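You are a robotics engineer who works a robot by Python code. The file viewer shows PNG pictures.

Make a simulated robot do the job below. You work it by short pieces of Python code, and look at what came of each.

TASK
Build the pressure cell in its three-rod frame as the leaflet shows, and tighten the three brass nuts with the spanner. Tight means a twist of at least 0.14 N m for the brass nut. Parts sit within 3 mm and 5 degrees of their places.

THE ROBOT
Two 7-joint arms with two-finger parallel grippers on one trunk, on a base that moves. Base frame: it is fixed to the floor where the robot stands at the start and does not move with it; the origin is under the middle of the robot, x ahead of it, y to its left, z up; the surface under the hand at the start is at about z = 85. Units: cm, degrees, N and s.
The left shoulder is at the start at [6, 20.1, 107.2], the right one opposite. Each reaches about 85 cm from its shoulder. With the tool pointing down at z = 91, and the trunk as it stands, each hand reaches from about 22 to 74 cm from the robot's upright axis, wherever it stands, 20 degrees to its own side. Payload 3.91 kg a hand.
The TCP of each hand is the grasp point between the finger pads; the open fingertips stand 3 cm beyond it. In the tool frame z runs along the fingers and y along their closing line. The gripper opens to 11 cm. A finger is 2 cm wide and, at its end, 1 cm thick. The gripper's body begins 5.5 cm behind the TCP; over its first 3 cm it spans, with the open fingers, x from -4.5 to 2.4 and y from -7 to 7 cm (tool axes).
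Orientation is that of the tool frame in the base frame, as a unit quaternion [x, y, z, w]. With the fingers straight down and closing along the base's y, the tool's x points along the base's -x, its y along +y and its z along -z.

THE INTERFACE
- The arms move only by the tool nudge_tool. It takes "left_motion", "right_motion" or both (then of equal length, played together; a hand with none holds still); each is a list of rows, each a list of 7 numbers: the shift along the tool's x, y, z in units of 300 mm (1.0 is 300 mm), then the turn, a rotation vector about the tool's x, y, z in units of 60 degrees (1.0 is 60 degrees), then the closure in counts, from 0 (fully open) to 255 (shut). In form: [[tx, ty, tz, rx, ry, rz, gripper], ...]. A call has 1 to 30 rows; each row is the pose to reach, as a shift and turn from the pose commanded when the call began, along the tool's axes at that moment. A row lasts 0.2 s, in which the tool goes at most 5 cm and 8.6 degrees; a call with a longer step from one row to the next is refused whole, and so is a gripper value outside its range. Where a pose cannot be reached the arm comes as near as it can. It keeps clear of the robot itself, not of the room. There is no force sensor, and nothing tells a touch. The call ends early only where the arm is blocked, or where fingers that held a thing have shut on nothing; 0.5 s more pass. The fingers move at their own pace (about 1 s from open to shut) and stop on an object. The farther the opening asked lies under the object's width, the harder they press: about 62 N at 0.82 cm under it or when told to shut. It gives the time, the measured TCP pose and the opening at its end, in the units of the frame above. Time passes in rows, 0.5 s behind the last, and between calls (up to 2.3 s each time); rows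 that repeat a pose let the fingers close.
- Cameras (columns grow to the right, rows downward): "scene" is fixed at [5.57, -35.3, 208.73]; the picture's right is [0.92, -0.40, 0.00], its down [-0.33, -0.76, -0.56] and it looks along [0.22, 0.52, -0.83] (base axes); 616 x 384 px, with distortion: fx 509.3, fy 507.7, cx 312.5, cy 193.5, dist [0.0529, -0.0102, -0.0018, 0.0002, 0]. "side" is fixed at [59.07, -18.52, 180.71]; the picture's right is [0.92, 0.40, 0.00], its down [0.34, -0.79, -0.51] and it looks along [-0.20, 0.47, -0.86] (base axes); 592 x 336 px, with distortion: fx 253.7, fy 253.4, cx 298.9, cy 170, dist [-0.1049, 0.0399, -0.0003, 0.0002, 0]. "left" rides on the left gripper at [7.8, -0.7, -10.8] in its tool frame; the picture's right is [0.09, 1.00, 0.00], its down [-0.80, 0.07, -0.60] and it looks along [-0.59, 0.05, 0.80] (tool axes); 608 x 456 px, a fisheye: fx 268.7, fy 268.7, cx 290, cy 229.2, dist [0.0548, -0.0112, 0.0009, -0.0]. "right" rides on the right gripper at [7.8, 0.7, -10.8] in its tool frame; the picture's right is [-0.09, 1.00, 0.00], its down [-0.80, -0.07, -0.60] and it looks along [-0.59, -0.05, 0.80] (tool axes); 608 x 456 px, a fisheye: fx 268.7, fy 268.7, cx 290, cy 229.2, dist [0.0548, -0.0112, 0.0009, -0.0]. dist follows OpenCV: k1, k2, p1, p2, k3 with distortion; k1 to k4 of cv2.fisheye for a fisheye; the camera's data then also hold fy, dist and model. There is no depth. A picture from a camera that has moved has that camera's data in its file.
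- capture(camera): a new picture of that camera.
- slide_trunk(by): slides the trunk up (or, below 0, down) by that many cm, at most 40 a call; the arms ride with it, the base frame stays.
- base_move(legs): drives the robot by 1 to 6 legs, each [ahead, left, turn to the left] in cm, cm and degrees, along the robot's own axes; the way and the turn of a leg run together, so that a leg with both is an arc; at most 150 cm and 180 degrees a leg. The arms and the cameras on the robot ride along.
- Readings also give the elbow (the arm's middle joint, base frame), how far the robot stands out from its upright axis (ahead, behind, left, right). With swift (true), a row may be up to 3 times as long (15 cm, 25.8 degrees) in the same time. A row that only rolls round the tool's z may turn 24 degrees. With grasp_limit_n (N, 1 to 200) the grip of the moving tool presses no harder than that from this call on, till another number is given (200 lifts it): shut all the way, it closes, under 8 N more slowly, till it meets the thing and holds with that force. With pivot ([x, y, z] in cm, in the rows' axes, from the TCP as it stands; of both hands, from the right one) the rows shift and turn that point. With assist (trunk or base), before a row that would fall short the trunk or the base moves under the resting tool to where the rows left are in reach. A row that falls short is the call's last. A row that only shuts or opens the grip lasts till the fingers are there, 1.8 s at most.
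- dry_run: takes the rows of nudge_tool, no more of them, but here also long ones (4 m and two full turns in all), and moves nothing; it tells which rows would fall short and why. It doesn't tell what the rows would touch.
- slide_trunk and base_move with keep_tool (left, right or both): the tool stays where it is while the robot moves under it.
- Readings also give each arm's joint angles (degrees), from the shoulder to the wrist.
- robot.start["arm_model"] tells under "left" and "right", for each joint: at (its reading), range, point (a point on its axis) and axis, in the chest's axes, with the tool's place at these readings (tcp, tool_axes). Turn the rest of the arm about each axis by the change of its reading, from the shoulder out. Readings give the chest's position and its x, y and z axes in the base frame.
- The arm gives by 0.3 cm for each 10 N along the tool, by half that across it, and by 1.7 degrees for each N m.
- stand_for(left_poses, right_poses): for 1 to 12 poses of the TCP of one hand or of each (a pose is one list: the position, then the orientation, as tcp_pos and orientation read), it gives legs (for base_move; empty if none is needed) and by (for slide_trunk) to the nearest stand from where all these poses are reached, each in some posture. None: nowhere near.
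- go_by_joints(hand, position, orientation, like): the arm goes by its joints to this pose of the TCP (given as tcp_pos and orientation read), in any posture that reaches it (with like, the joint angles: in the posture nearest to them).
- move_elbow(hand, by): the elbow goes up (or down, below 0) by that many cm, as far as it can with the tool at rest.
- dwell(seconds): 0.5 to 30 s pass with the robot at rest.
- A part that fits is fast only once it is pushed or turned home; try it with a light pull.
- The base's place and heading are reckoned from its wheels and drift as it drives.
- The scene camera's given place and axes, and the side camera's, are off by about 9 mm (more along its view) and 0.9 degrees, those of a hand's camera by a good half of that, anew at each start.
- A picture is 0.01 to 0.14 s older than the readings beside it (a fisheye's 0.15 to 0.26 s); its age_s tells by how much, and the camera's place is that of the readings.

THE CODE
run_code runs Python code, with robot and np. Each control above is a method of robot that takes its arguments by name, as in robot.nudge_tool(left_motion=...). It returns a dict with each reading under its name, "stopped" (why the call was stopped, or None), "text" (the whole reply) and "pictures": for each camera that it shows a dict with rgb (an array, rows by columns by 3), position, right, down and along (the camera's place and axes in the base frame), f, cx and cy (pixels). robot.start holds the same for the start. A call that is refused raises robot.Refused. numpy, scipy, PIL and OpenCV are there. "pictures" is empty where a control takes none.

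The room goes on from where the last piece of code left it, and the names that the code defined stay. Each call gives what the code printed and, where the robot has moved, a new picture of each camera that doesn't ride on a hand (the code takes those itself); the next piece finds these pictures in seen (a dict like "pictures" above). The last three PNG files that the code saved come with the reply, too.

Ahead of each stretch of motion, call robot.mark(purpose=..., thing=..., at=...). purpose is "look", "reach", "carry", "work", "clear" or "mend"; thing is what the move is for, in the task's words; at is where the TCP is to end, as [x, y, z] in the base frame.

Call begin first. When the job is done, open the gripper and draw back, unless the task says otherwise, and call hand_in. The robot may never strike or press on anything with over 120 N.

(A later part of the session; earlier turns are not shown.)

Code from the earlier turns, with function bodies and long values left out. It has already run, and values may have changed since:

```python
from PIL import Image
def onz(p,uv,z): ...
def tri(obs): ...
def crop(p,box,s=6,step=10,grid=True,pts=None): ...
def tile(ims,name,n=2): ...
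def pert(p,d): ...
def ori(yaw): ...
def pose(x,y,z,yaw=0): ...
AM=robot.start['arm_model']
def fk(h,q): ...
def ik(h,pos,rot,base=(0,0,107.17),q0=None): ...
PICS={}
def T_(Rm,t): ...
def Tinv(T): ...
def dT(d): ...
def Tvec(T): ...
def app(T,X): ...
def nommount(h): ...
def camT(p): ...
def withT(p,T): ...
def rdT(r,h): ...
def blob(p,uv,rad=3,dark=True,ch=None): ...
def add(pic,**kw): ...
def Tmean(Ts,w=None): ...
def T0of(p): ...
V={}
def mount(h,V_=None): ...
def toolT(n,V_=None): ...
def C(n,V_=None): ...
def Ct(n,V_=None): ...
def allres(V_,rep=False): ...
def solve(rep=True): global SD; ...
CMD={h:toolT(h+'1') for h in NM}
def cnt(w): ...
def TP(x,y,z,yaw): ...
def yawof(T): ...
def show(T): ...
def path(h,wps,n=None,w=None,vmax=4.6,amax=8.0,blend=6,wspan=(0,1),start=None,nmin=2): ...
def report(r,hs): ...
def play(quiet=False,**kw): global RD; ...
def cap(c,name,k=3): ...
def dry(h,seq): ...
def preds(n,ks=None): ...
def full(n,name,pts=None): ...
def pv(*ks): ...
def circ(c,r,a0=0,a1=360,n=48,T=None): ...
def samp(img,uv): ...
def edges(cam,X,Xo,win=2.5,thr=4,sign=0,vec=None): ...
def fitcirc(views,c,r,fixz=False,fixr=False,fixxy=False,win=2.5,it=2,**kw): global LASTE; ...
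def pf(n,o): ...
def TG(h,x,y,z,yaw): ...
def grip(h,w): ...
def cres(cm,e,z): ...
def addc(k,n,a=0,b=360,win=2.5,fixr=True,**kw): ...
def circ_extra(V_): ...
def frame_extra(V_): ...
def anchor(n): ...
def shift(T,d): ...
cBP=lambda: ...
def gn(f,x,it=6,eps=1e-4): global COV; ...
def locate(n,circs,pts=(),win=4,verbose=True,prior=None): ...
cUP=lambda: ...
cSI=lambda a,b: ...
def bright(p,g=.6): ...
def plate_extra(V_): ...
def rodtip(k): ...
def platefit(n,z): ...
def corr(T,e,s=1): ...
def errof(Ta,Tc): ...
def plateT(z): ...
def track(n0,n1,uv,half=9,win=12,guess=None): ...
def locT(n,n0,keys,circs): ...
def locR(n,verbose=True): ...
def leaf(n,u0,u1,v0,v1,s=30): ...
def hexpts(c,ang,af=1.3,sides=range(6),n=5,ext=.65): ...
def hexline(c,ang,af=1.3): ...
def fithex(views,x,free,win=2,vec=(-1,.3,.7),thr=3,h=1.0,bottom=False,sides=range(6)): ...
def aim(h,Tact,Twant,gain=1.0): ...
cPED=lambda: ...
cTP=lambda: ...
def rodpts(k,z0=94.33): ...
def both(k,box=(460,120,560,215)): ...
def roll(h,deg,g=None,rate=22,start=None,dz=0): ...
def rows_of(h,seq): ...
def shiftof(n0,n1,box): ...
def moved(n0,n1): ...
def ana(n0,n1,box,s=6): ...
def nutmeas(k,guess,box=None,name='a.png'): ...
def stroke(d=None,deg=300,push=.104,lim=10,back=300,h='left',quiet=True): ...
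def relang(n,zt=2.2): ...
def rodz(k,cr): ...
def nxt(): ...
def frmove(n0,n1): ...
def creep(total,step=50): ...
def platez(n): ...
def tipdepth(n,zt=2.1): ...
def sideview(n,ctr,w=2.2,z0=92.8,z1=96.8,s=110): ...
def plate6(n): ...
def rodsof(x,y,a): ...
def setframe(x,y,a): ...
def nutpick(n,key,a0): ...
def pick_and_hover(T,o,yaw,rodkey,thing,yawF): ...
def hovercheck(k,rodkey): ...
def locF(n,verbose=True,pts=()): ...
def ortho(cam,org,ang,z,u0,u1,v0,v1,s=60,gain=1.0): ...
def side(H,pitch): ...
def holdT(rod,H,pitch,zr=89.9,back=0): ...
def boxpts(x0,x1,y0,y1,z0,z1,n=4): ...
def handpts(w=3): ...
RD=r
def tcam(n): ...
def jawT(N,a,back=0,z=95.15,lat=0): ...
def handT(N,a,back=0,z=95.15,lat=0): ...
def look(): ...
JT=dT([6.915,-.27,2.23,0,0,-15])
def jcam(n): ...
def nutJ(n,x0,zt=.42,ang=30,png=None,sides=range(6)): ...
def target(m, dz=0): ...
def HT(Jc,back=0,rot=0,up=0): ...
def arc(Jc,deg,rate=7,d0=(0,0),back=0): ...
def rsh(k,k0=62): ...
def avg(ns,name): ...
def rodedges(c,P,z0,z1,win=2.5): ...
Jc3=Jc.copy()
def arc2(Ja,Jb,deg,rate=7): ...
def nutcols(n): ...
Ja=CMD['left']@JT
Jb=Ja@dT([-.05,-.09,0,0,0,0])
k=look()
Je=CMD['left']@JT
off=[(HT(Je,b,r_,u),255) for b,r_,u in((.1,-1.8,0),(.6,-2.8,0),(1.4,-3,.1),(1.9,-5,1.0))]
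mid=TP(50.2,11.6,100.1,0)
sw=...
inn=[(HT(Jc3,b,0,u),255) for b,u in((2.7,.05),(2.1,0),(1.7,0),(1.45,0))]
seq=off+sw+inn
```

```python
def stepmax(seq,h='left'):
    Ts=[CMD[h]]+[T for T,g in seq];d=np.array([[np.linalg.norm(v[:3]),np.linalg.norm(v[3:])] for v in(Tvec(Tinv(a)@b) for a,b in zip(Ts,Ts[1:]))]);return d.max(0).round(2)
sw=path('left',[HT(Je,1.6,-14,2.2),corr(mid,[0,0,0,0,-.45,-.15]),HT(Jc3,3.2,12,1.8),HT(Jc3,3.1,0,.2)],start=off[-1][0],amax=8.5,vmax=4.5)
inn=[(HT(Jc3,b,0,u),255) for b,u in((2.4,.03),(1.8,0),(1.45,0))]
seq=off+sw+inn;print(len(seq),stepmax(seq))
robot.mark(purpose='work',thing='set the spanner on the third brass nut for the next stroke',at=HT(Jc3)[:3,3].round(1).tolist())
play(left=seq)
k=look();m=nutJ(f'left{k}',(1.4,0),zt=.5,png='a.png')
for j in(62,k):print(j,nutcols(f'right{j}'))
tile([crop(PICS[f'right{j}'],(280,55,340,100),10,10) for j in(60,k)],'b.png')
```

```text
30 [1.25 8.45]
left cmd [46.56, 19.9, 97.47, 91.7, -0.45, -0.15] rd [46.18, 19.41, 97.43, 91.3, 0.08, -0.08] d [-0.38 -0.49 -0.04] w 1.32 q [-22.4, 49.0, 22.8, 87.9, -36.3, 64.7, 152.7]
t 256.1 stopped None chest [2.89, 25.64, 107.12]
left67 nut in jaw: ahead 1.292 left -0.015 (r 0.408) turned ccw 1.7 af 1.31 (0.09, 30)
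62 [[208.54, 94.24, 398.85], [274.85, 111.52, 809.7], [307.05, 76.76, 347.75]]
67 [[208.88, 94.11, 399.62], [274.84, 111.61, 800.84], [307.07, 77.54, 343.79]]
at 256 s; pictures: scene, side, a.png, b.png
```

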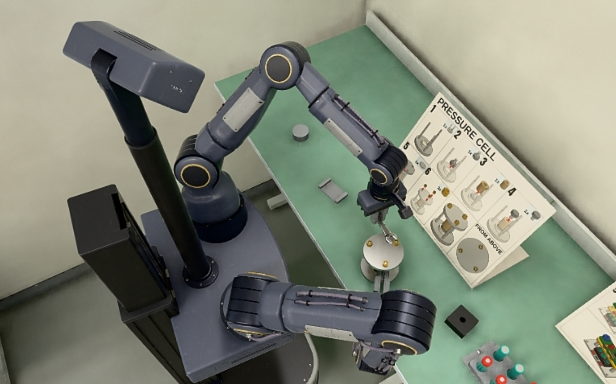

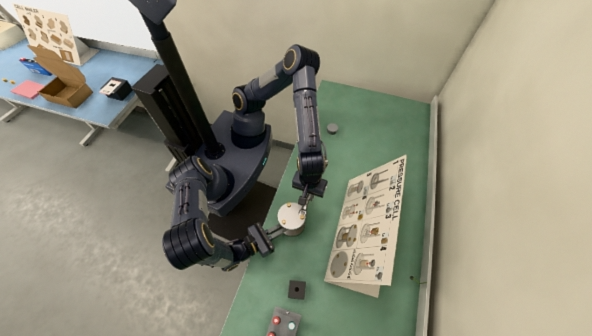

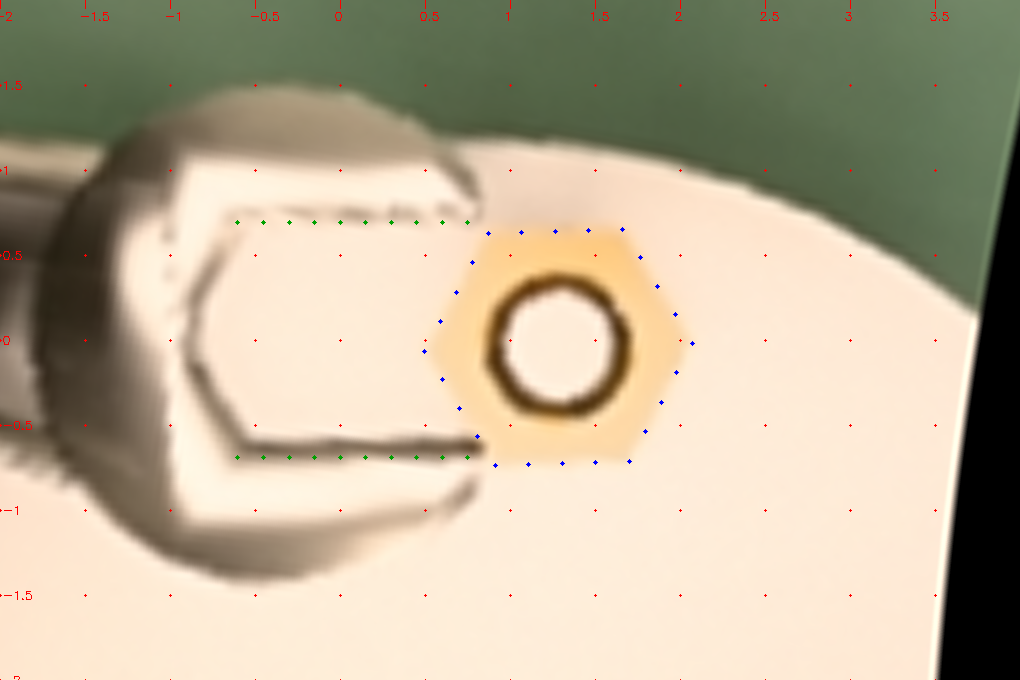

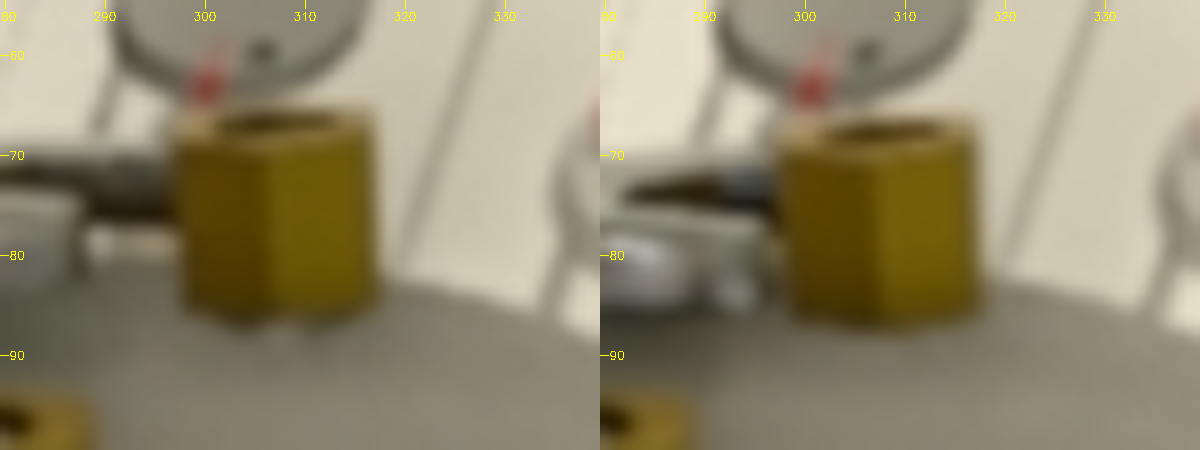

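```python
JT0=JT.copy()
def yawgrip(dv): # spanner turned in the grip so that the jaw is dv to the left
    return dT([0,0,0,0,0,-np.degrees(dv/6.75)])
JT=yawgrip(.052)@JT0
m=nutJ(f'left{k}',(1.3,0),zt=.5,png='b.png')
Jc=target((m[0],m[1]-.01,0))
play(left=[(HT(Jc,b),255) for b in(m[0]-.01,m[0]-.08,1.02,.75)])
k=look();m=nutJ(f'left{k}',(.8,0),zt=.5,png='a.png')
print(k,nutcols(f'right{k}'))
```

```text
left67 nut in jaw: ahead 1.280 left -0.076 (r 0.408) turned ccw 1.2 af 1.31 (0.08, 30)
left cmd [46.63, 19.36, 97.47, 91.7, -0.45, -0.15] rd [46.21, 18.77, 97.44, 91.46, 0.24, 0.08] d [-0.42 -0.59 -0.03] w 1.32 q [-23.1, 49.6, 22.6, 87.2, -36.2, 64.8, 153.2]
t 257.1 stopped None chest [2.89, 25.64, 107.12]
left68 nut in jaw: ahead 0.898 left -0.001 (r 0.405) turned ccw 1.3 af 1.32 (0.14, 28)
68 [[208.92, 94.14, 403.38], [274.82, 111.45, 808.07], [307.93, 77.17, 307.77]]
at 257 s; pictures: scene, side, b.png, a.png
```

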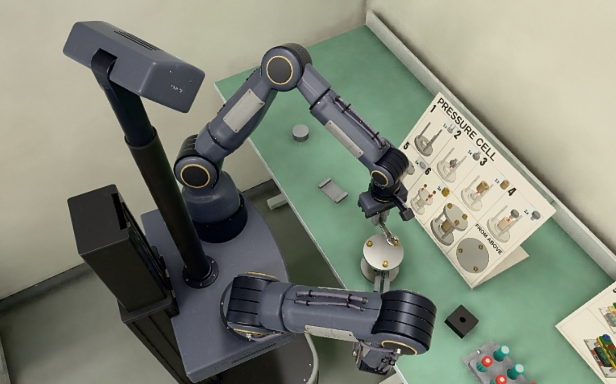

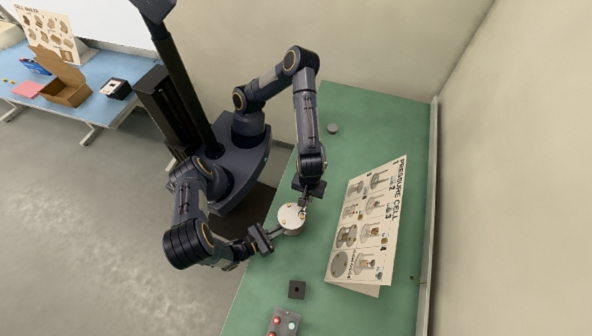

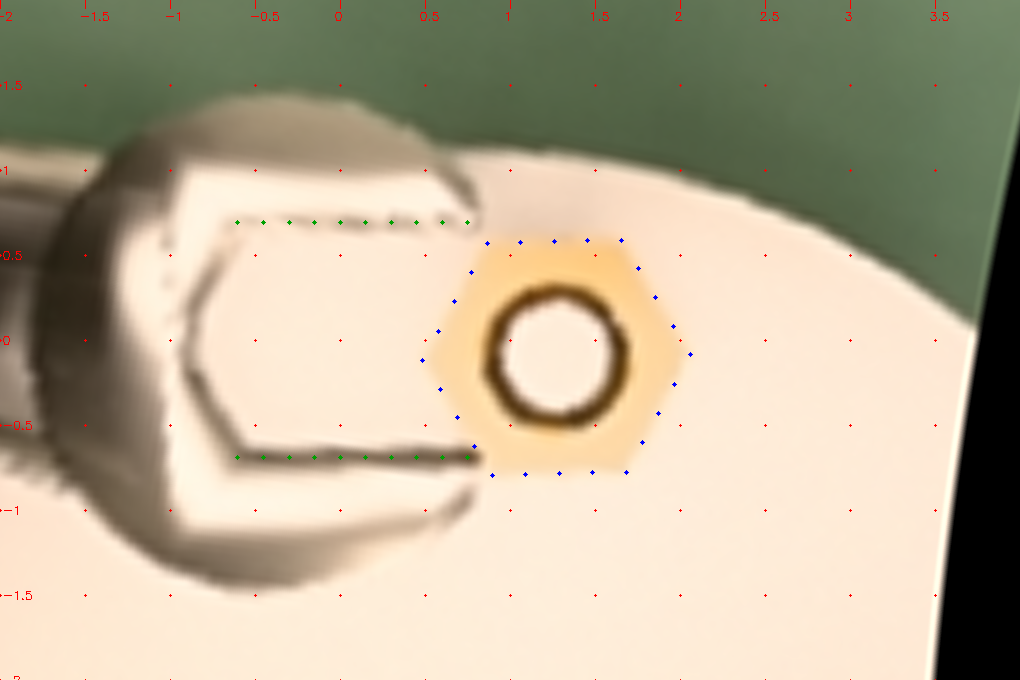

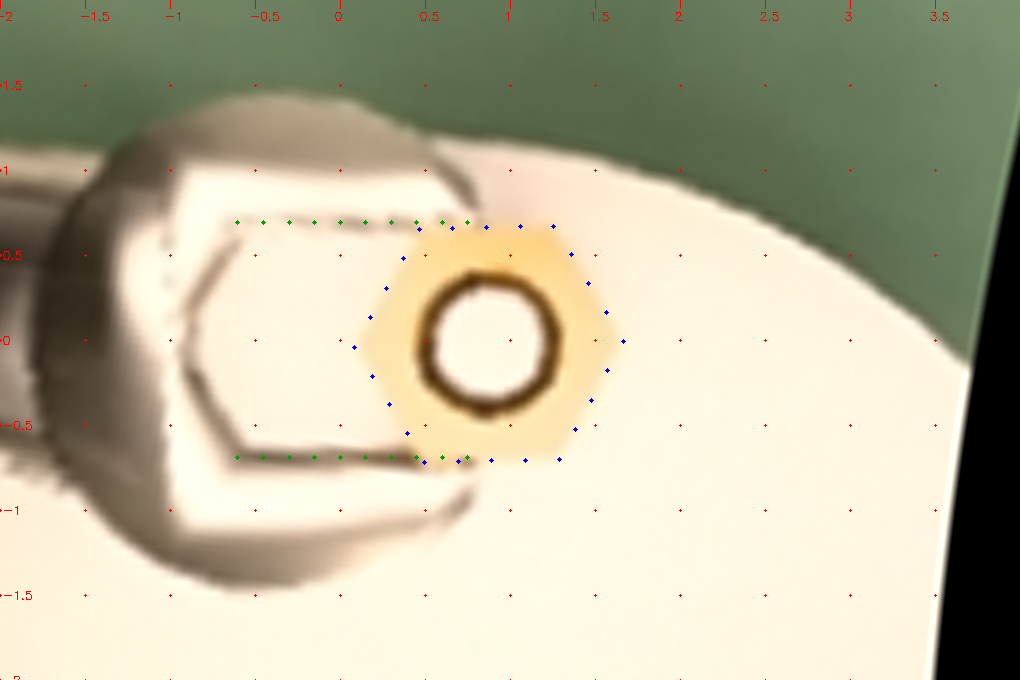

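```python
HIST=[]
def mon(zt=.5,png='a.png',x0=(0,0)):
    k=look();m=nutJ(f'left{k}',x0,zt=zt,png=png);nc=nutcols(f'right{k}')
    P=(CMD['left']@JT@dT([m[0],-m[1],0,0,0,0]))[:2,3]
    print(k,'yaw cmd %.1f'%yawof(CMD['left']),'rd-cmd',errof(rdT(RD,'left'),CMD['left']).round(2),'pivot',P.round(2),'w',RD['left_width'],RD['right_width'],'nuts',[x[:2] for x in nc],'R',errof(rdT(RD,'right'),CMD['right']).round(2)[:4])
    HIST.append((k,m,nc));return k,m,nc
Jc=target((m[0]-.06,0,0));Jc3=Jc.copy();print(show(Jc))
robot.mark(purpose='work',thing='turn the third brass nut down and tighten it with the spanner',at=HT(Jc,0,120)[:3,3].round(1).tolist())
play(left=[(HT(Jc,b),255) for b in(.6,.22,0)]+arc(Jc,45),quiet=True)
k,m,nc=mon()
Image.fromarray(crop(PICS[f'right{k}'],(170,40,370,160),5,20)).save('b.png')
```

```text
[47.39, 11.66, 95.26, 107.14, -0.45, -0.15]
left69 nut in jaw: ahead -0.114 left -0.008 (r 0.412) turned ccw 2.9 af 1.39 (0.18, 29)
69 yaw cmd 46.7 rd-cmd [-0.38 -0.7  -0.08 -0.29  0.56  0.2 ] pivot [47.44 11.76] w 1.32 0.77 nuts [[208.82, 94.02], [275.21, 111.97], [309.57, 77.31]] R [-0.32 -0.42  0.1  -0.11]
at 260 s; pictures: scene, side, a.png, b.png
```

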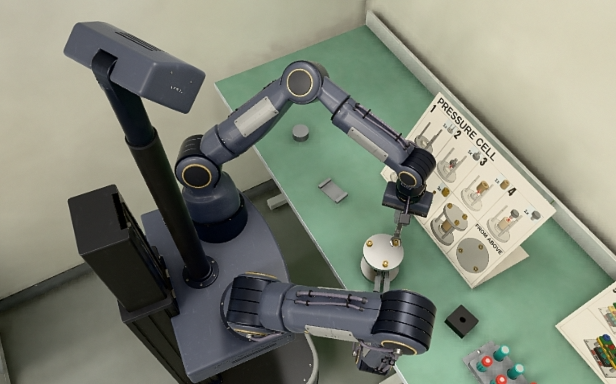

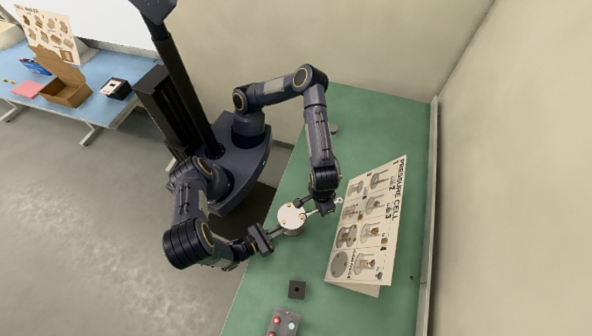

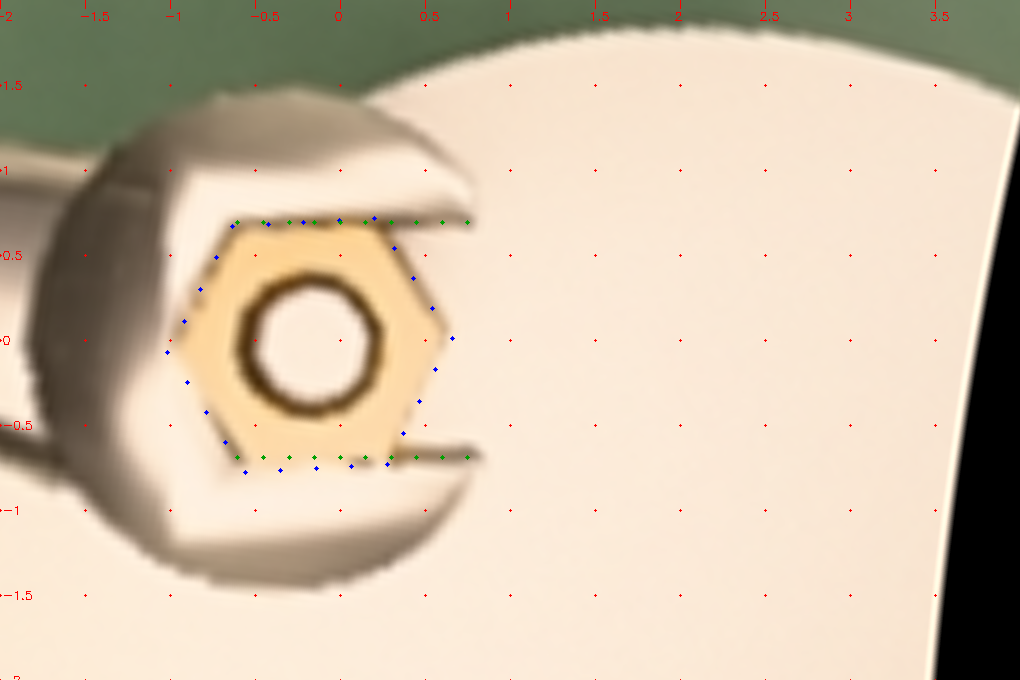

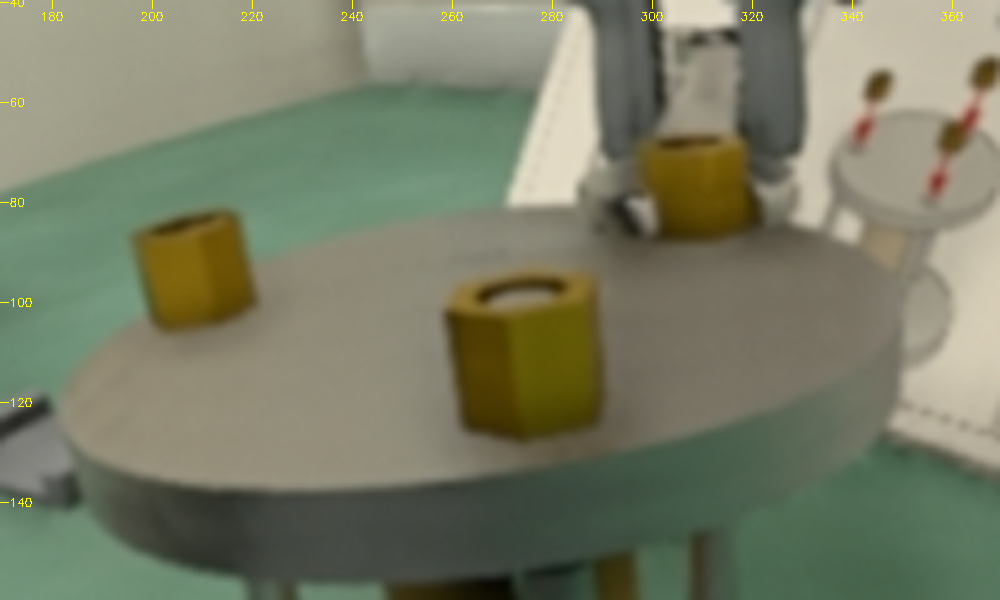

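```python
def turnstep(deg,m,gain=1.0,dz=0,rate=7):
    Ja=CMD['left']@JT;Jb=Ja@dT([np.clip(m[0]-.02,-.15,.15),-gain*np.clip(m[1],-.08,.08),-dz,0,0,0])
    play(left=arc2(Ja,Jb,deg,rate),quiet=True)
ref=nc
for i in range(5):
    turnstep(15,m,dz=.03)
    k,m,nc=mon(x0=m[:2])
    if abs(m[1])>.13 or abs(nc[0][0]-ref[0][0])>.8 or RD['left_width']>1.35: break
Image.fromarray(crop(PICS[f'right{k}'],(170,40,370,160),5,20)).save('b.png');full(f'left{k}','c.png',pts=[])
```

```text
left70 nut in jaw: ahead -0.043 left 0.040 (r 0.412) turned ccw 3.7 af 1.37 (0.12, 30)
70 yaw cmd 31.7 rd-cmd [-0.5  -0.79 -0.26 -0.27  0.23  0.09] pivot [47.5  11.78] w 1.32 0.77 nuts [[208.84, 94.03], [275.16, 112.07], [308.09, 77.81]] R [-0.32 -0.42  0.1  -0.11]
left71 nut in jaw: ahead 0.019 left 0.013 (r 0.408) turned ccw 3.9 af 1.36 (0.22, 30)
71 yaw cmd 16.7 rd-cmd [-0.56 -0.68 -0.1  -0.15  0.58  0.05] pivot [47.51 11.78] w 1.32 0.77 nuts [[208.86, 93.99], [275.21, 111.96], [306.18, 77.9]] R [-0.32 -0.42  0.1  -0.11]
left72 nut in jaw: ahead 0.086 left 0.048 (r 0.408) turned ccw 4.7 af 1.33 (0.14, 30)
72 yaw cmd 1.7 rd-cmd [-0.47 -0.61  0.01 -0.1   0.68  0.15] pivot [47.46 11.72] w 1.32 0.77 nuts [[208.79, 94.0], [275.09, 112.08], [305.27, 77.52]] R [-0.32 -0.42  0.1  -0.11]
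left73 nut in jaw: ahead -0.014 left 0.038 (r 0.411) turned ccw 3.4 af 1.33 (0.17, 30)
73 yaw cmd -13.3 rd-cmd [-0.5  -0.8  -0.16 -0.37  0.7   0.35] pivot [47.49 11.69] w 1.32 0.77 nuts [[208.84, 93.99], [275.11, 112.02], [304.71, 76.33]] R [-0.33 -0.42  0.1  -0.23]
left74 nut in jaw: ahead -0.088 left -0.008 (r 0.413) turned ccw 3.4 af 1.31 (0.15, 30)
74 yaw cmd -28.3 rd-cmd [-0.63 -0.79 -0.1  -0.52  0.67  0.09] pivot [47.6  11.67] w 1.32 0.77 nuts [[208.81, 94.0], [275.02, 112.04], [304.4, 74.25]] R [-0.33 -0.42  0.1  -0.22]
at 265 s; pictures: scene, side, a.png, b.png, c.png
```

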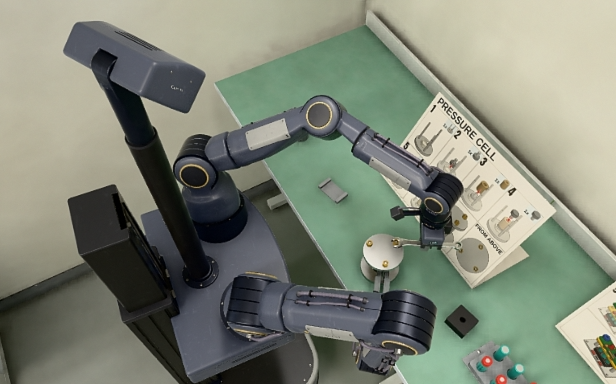

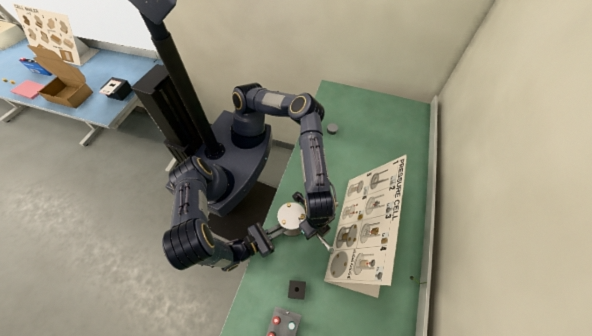

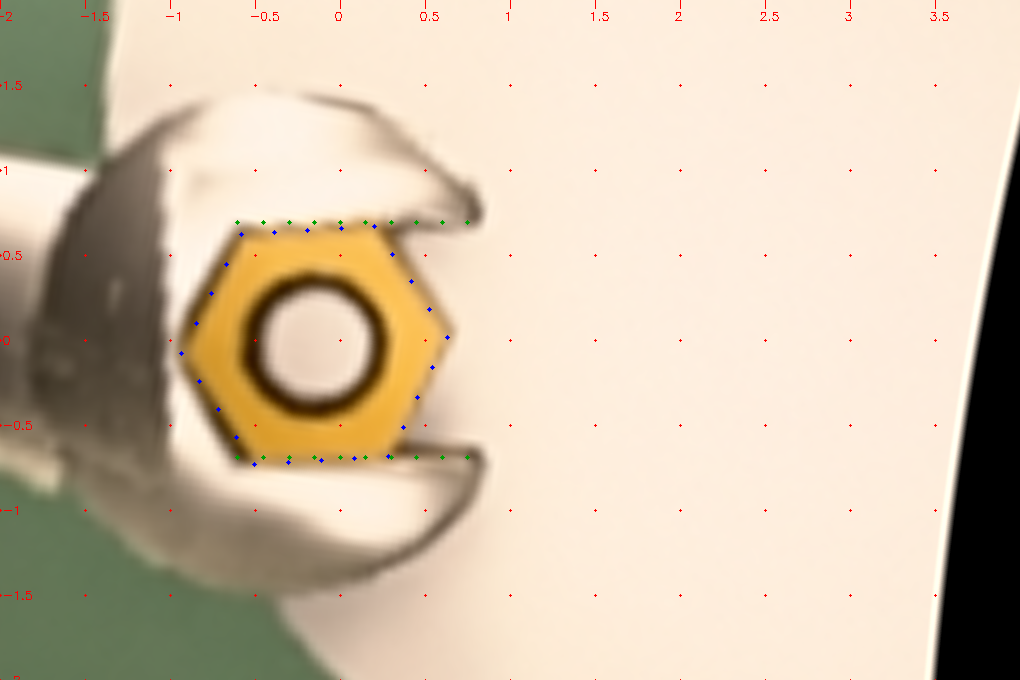

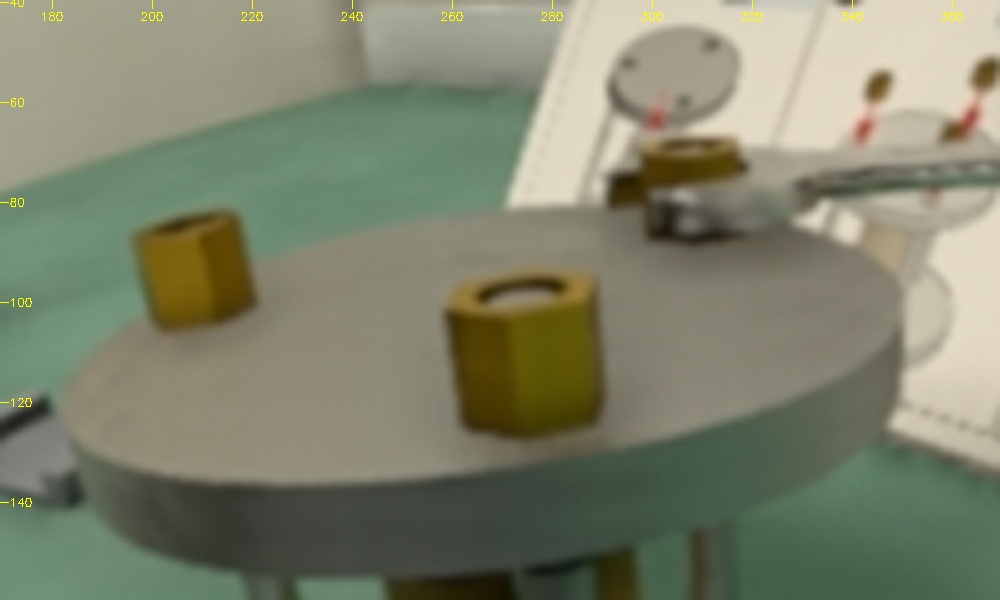

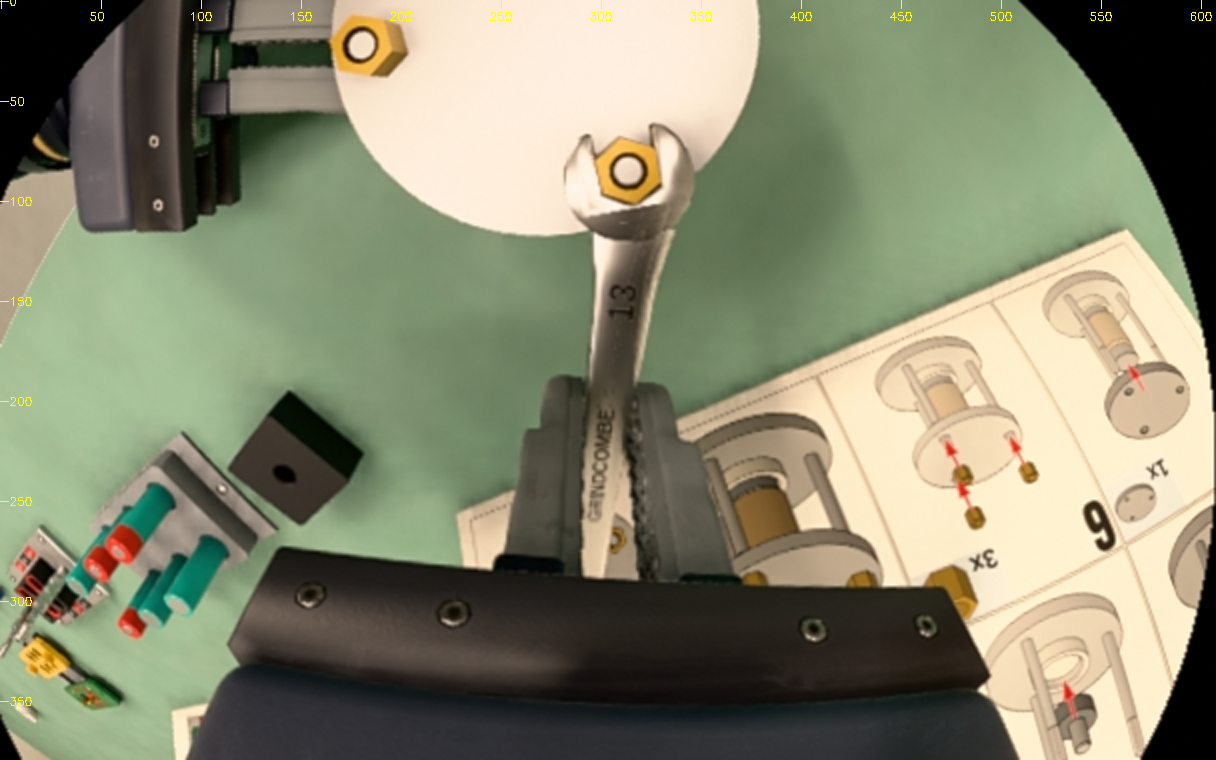

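```python
cA=C('rA')
def platerows(n):
    c=dict(cA);c['rgb']=PICS[n]['rgb'];o=[]
    for z,a,b,kw in[(V['TPL'],62,100,dict(vec=(-1,1,0),thr=2)),(V['TPL'],140,165,dict(vec=(-1,1,0),thr=2)),(V['TPL']-[0,0,1,0],185,215,dict(vec=(-.5,1,0),thr=2)),(V['TPL'],215,260,dict(vec=(-1,-.5,-.5),thr=3)),(V['TPL']-[0,0,1,0],222,238,dict(vec=(-1,-1,-1),thr=3)),(V['TPL'],-40,-20,dict(vec=(1,1,1),thr=4))]:
        e=edges(c,circ(z[:3],z[3],a,b),circ(z[:3],z[3]+.1,a,b),2.5,**kw);o.append(round(float(np.mean(cres(c,e,z))),2) if len(e)>3 else None)
    return o
for j in(59,60,62,64,66,67,68,69,70,71,72,73,74): print(j,platerows(f'right{j}'))
def ringoff(n,x0,zt=.5):
    c=jcam(n);z=np.array([x0[0],x0[1],zt,.41]);zi=np.array([x0[0],x0[1],zt,.31])
    for w in(3,1.5):
        for zz,kw in((z,dict(vec=(1,.5,-.3))),(zi,dict(vec=(-1,-1,-1)))):
            e=edges(c,circ(zz[:3],zz[3],0,360),circ(zz[:3],zz[3]+.1,0,360),w,8,**kw);zz[[0,1,3]]=gn(lambda y:cres(c,e,np.array([y[0],y[1],zt,y[2]])),zz[[0,1,3]])
    return (zi-z).round(3)
tile([crop(PICS[f'right{j}'],(280,55,340,100),10,10) for j in(60,67,71,74)],'b.png')
```

```text
59 [-0.18, 0.12, 0.07, -0.06, 0.1, -0.49]
60 [0.02, 0.26, 0.09, 0.12, -0.11, -0.15]
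62 [-0.11, 0.25, 0.33, 0.1, -0.16, -0.18]
64 [-0.27, 0.43, 1.01, 0.17, 0.22, -0.16]
66 [-0.28, 0.33, 0.03, -0.25, -0.39, 0.14]
67 [0.22, 0.42, 0.15, 0.38, 0.22, -0.45]
68 [0.12, 0.45, -0.33, -0.08, -0.1, -0.42]
69 [-0.15, 0.32, -0.11, -0.33, -0.25, -0.48]
70 [-0.13, 0.41, 0.09, -0.24, 0.11, -0.21]
71 [-0.06, 0.35, 0.52, 0.44, 0.07, -0.25]
72 [-0.26, 0.5, 0.31, -0.29, -0.31, -0.34]
73 [0.05, 0.51, 0.97, 0.67, -0.21, -0.33]
74 [-0.06, 0.37, 0.78, 0.63, -0.01, -0.29]
at 265 s; pictures: b.png
```

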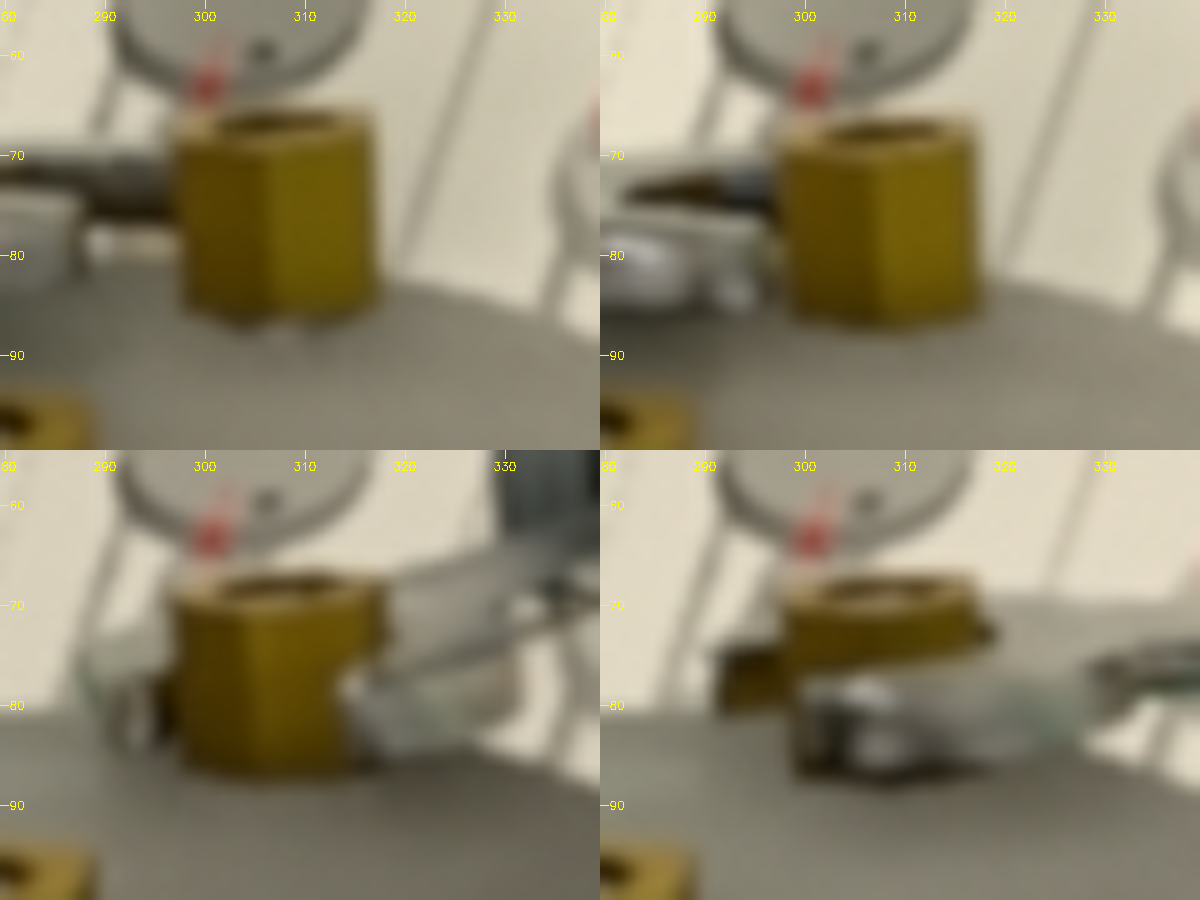

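```python
def turnstep(deg,m,gain=1.0,dz=0,rate=7,ah=.02):
    Ja=CMD['left']@JT;Jb=Ja@dT([np.clip(m[0]-ah,-.15,.15),-gain*np.clip(m[1],-.08,.08),-dz,0,0,0])
    play(left=arc2(Ja,Jb,deg,rate),quiet=True)
ref=nc
for i in range(6):
    turnstep(10.3,m,ah=.1,gain=.7)
    k,m,nc=mon(x0=m[:2]);print('   plate',platerows(f'right{k}'))
    if abs(m[1])>.13 or abs(nc[0][0]-ref[0][0])>.8 or RD['left_width']>1.35: break
Image.fromarray(crop(PICS[f'right{k}'],(170,40,370,160),5,20)).save('b.png');full(f'left{k}','c.png',pts=[])
```

```text
left75 nut in jaw: ahead 0.015 left 0.006 (r 0.411) turned ccw 3.8 af 1.29 (0.13, 30)
75 yaw cmd -38.6 rd-cmd [-0.66 -0.6  -0.05 -0.3   0.34  0.19] pivot [47.64 11.66] w 1.32 0.77 nuts [[208.81, 93.97], [274.96, 112.13], [305.87, 74.19]] R [-0.33 -0.42  0.1  -0.22]
   plate [-0.14, 0.38, 0.18, 0.03, -0.02, -0.27]
left76 nut in jaw: ahead 0.087 left 0.054 (r 0.408) turned ccw 4.3 af 1.29 (0.11, 30)
76 yaw cmd -48.9 rd-cmd [-0.54 -0.66  0.01 -0.13  0.5   0.25] pivot [47.64 11.62] w 1.32 0.77 nuts [[208.81, 93.98], [275.02, 112.02], [306.71, 74.21]] R [-0.33 -0.42  0.1  -0.22]
   plate [-0.04, 0.4, 0.72, 0.64, 0.02, -0.29]
left77 nut in jaw: ahead 0.192 left 0.062 (r 0.408) turned ccw 3.6 af 1.29 (0.16, 30)
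77 yaw cmd -59.2 rd-cmd [-0.65 -0.69 -0.07 -0.39  0.51  0.25] pivot [47.55 11.67] w 1.32 0.77 nuts [[208.82, 94.06], [274.98, 112.01], [307.22, 75.25]] R [-0.33 -0.42  0.1  -0.22]
   plate [-0.0, 0.51, 0.76, 0.54, 0.34, -0.27]
left78 nut in jaw: ahead 0.101 left 0.063 (r 0.417) turned ccw 4.4 af 1.30 (0.09, 30)
78 yaw cmd -69.5 rd-cmd [-0.59 -0.71 -0.29 -0.39  0.35 -0.2 ] pivot [47.52 11.66] w 1.32 0.77 nuts [[208.82, 94.05], [274.97, 111.97], [308.47, 73.11]] R [-0.33 -0.42  0.1  -0.22]
   plate [0.16, 0.45, 0.45, 0.57, 0.55, -0.16]
left79 nut in jaw: ahead 0.106 left 0.088 (r 0.424) turned ccw 2.6 af 1.30 (0.13, 30)
79 yaw cmd -79.8 rd-cmd [-0.54 -0.66 -0.23 -0.22 -0.01 -0.22] pivot [47.47 11.65] w 1.32 0.77 nuts [[208.84, 94.04], [274.86, 112.03], [308.83, 73.42]] R [-0.33 -0.42  0.1  -0.22]
   plate [-0.05, 0.37, 0.6, 0.64, 0.57, -0.16]
left80 nut in jaw: ahead -0.003 left 0.083 (r 0.419) turned ccw 4.0 af 1.30 (0.11, 30)
80 yaw cmd -90.1 rd-cmd [-0.58 -0.57 -0.24 -0.39  0.53  0.23] pivot [47.46 11.55] w 1.32 0.77 nuts [[208.94, 94.08], [274.96, 111.92], [307.87, 73.54]] R [-0.33 -0.42  0.1  -0.22]
   plate [-0.09, 0.4, 0.75, 0.66, 0.68, 0.07]
at 270 s; pictures: scene, side, a.png, b.png, c.png
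```

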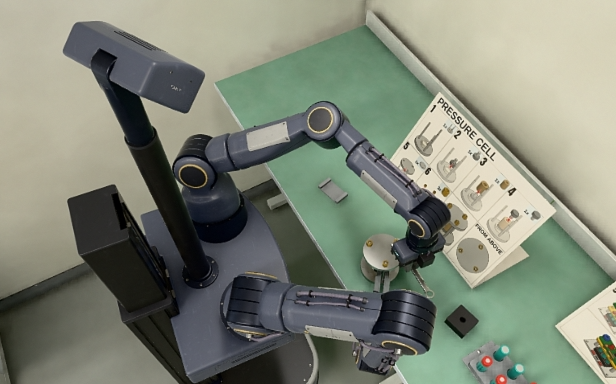

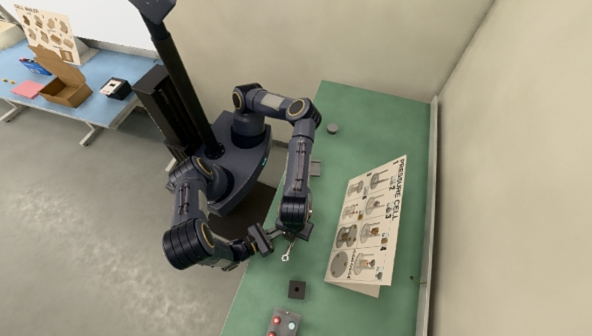

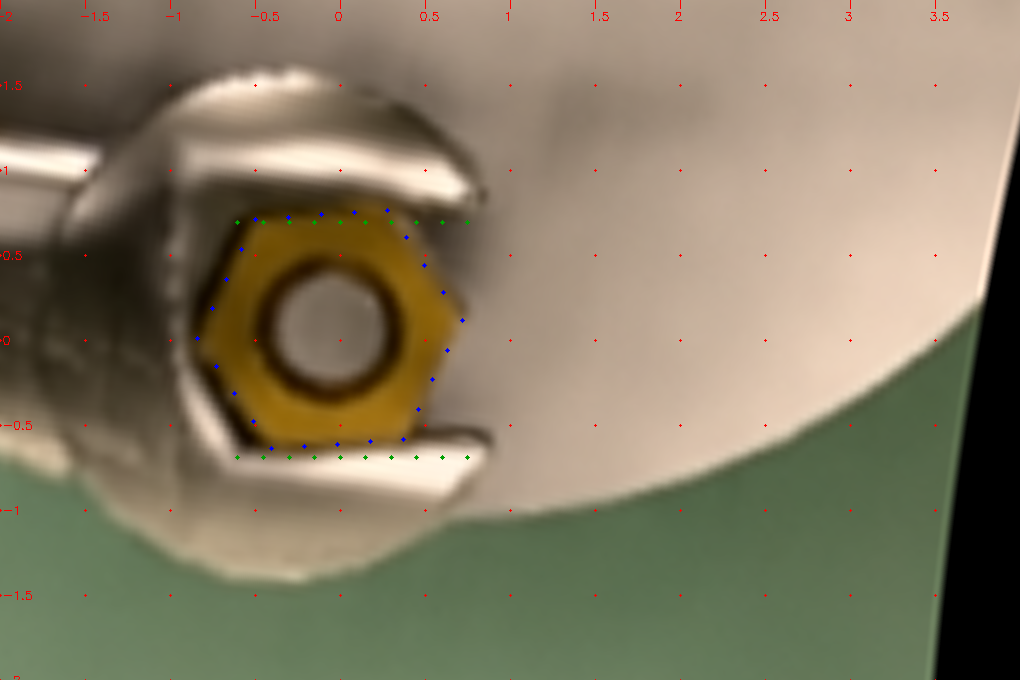

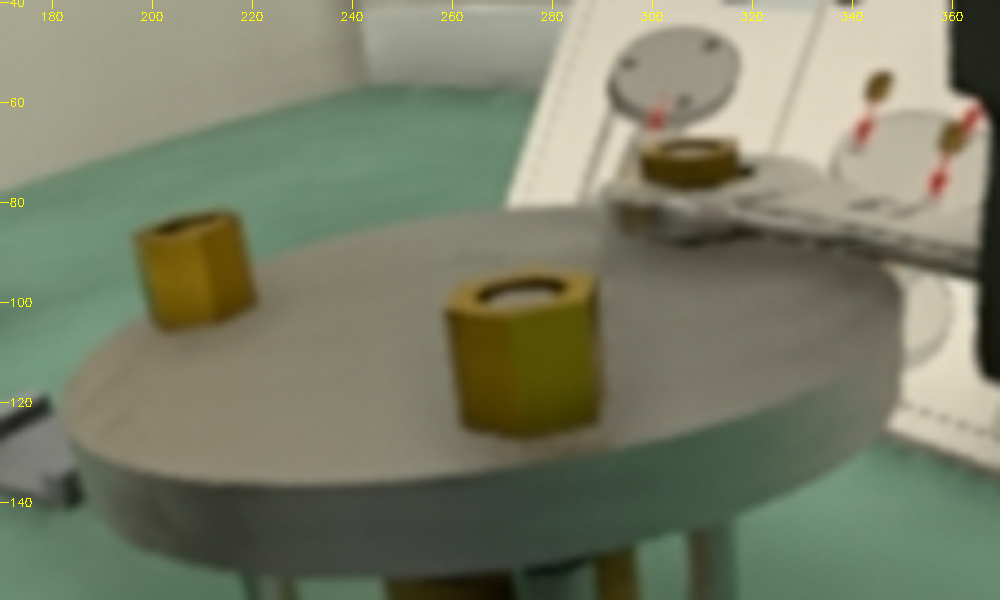

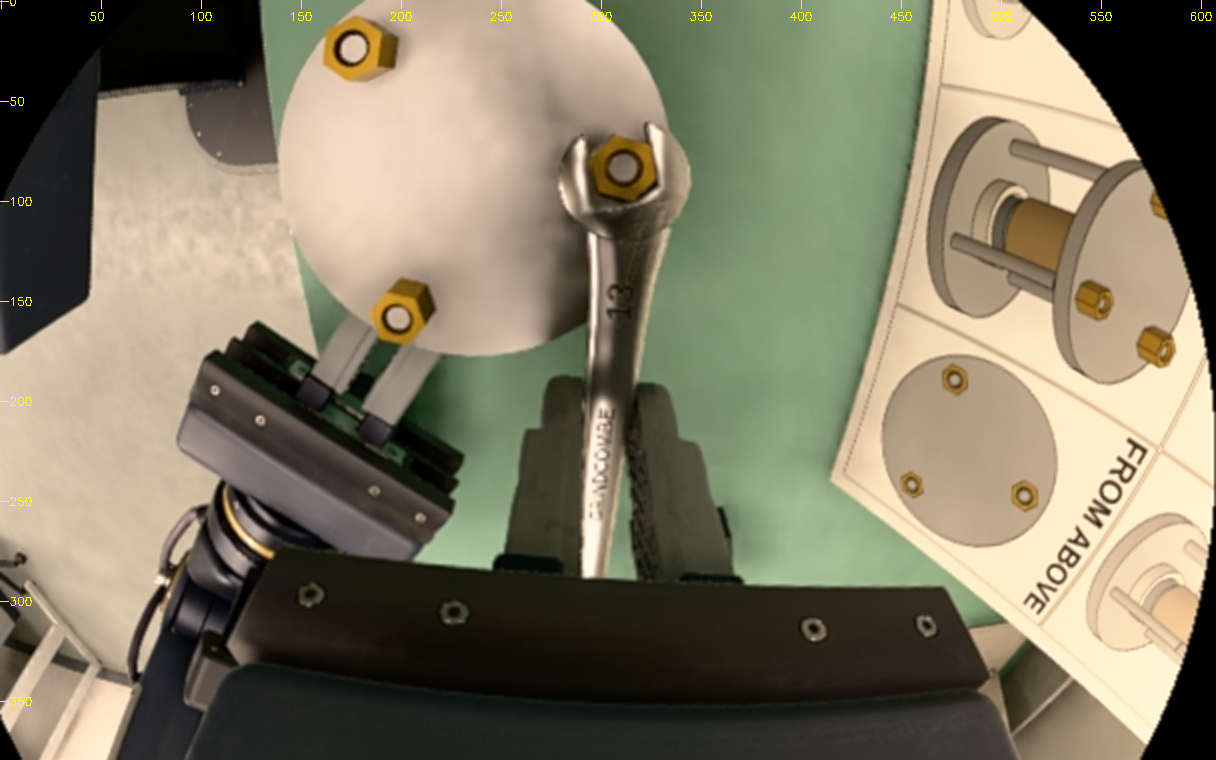

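```python
JT=yawgrip(.052+.07)@JT0
Je=CMD['left']@JT
def offrows(Je,lag=3.2): return [(HT(Je,b,r_,u),255) for b,r_,u in((.1,-.6*lag,0),(.6,-.9*lag,0),(1.4,-lag,.1),(1.9,-lag-2,1.0))]
off=offrows(Je)
Jn=Jc3@dT([0,0,0,0,0,-1.0])
sw=path('left',[HT(Je,1.6,-14,2.2),corr(mid,[0,0,0,0,-.45,-.15]),HT(Jn,3.2,12,1.8),HT(Jn,3.1,0,.2)],start=off[-1][0],amax=8.55,vmax=4.5)
inn=[(HT(Jn,b,0,u),255) for b,u in((2.4,.03),(1.8,0),(1.45,0))]
seq=off+sw+inn;print(len(seq),stepmax(seq),AM['left']['range'])
robot.mark(purpose='work',thing='set the spanner on the third brass nut for the next stroke',at=HT(Jn)[:3,3].round(1).tolist())
play(left=seq)
k=look();m=nutJ(f'left{k}',(1.4,0),zt=.4,png='a.png')
print(k,nutcols(f'right{k}'),platerows(f'right{k}'))
tile([crop(PICS[f'right{j}'],(180,55,340,140),7,10) for j in(67,k)],'b.png',1)
```

```text
30 [1.25 8.44] [[-129.0, 129.0], [-84.0, 118.0], [-147.0, 147.0], [2.0, 152.0], [-164.0, 164.0], [-115.0, 115.0], [-172.0, 172.0]]
left cmd [46.31, 19.93, 97.48, 92.11, -0.45, -0.15] rd [45.77, 19.35, 97.19, 91.78, -0.08, -0.08] d [-0.54 -0.58 -0.29] w 1.32 q [-22.9, 48.7, 22.2, 88.5, -35.7, 64.2, 153.3]
t 276.5 stopped None chest [2.96, 25.64, 106.99]
left81 nut in jaw: ahead 1.523 left 0.097 (r 0.414) turned ccw 2.0 af 1.32 (0.09, 30)
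81 [[209.03, 94.02, 402.95], [274.76, 111.37, 798.24], [306.54, 78.72, 335.82]] [0.16, 0.4, 0.83, 0.72, 0.61, -0.54]
at 277 s; pictures: scene, side, a.png, b.png
```

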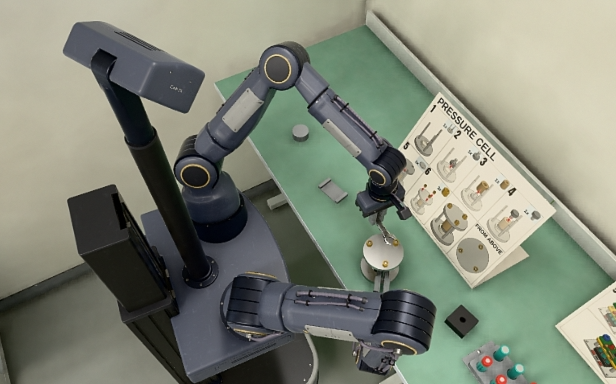

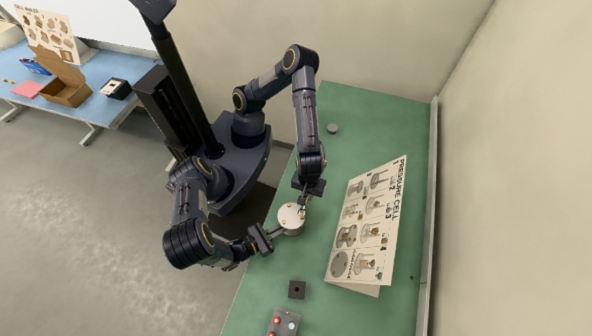

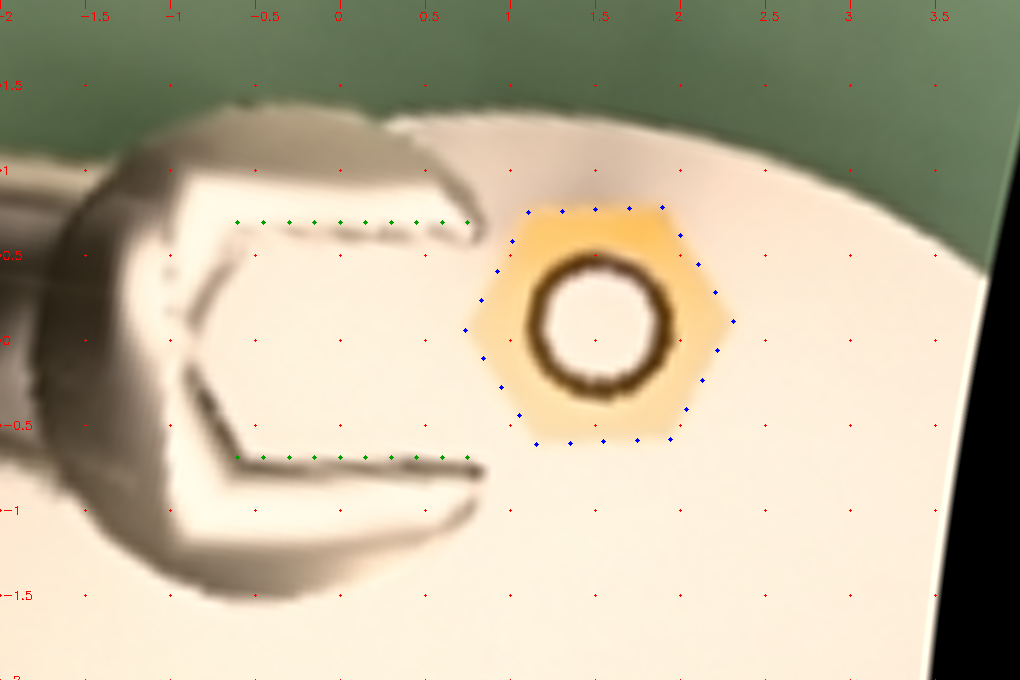

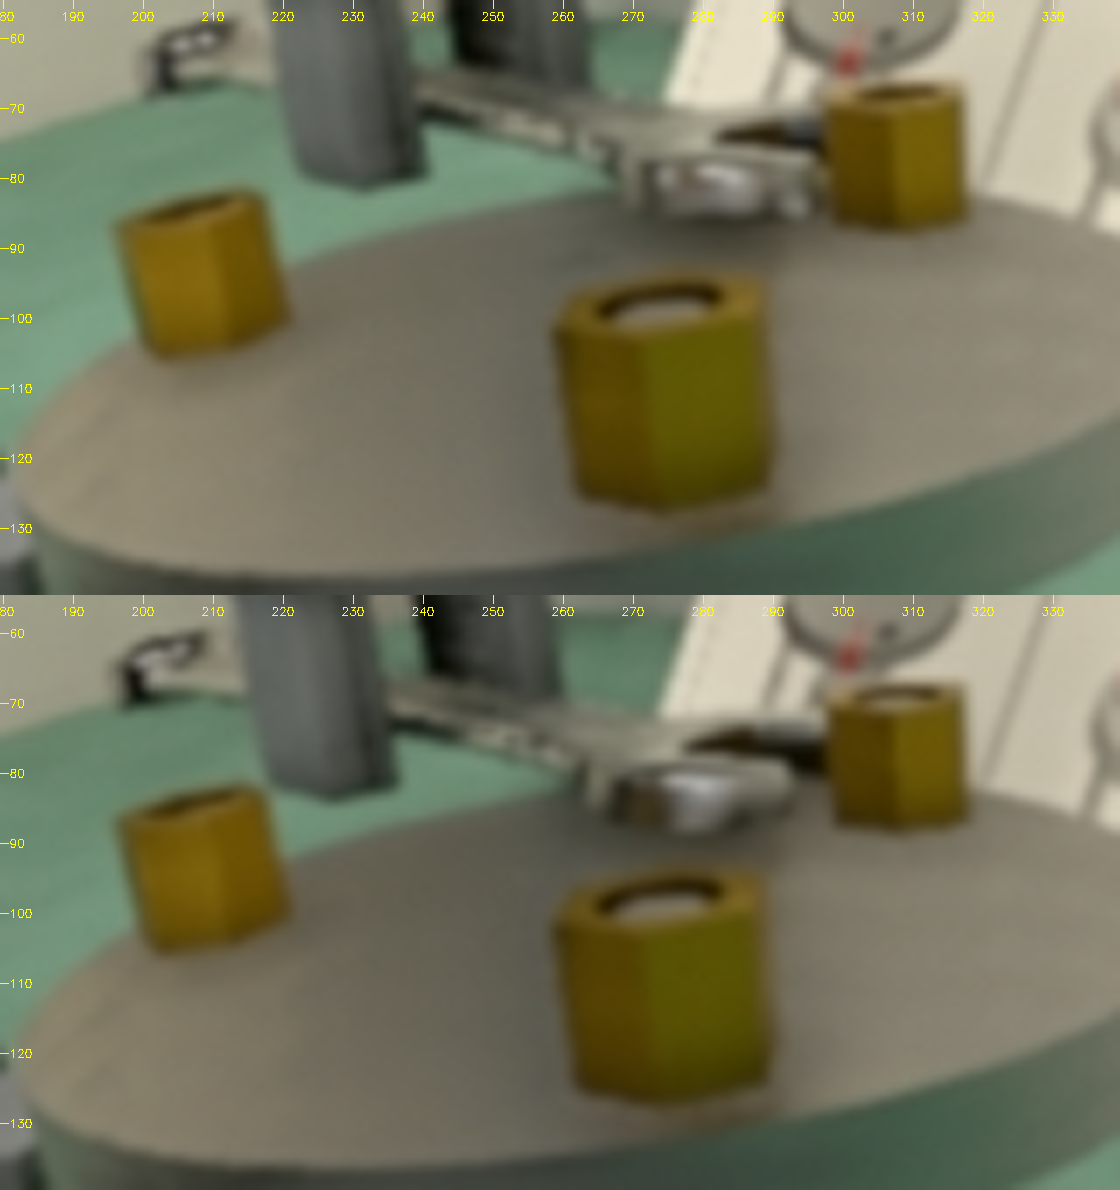

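```python
JT=yawgrip(.055)@JT0
m=nutJ(f'left{k}',(1.5,.15),zt=.55)
Jc=target((m[0],m[1],1.3))
play(left=path('left',[HT(Jc,1.25)],n=2),quiet=True)
k=look();m=nutJ(f'left{k}',(1.25,0),zt=.5,png='a.png')
```

```text
left81 nut in jaw: ahead 1.535 left 0.184 (r 0.409) turned ccw 2.5 af 1.31 (0.09, 30)
left82 nut in jaw: ahead 1.327 left 0.100 (r 0.410) turned ccw 1.5 af 1.32 (0.07, 30)
at 277 s; pictures: scene, side, a.png
```

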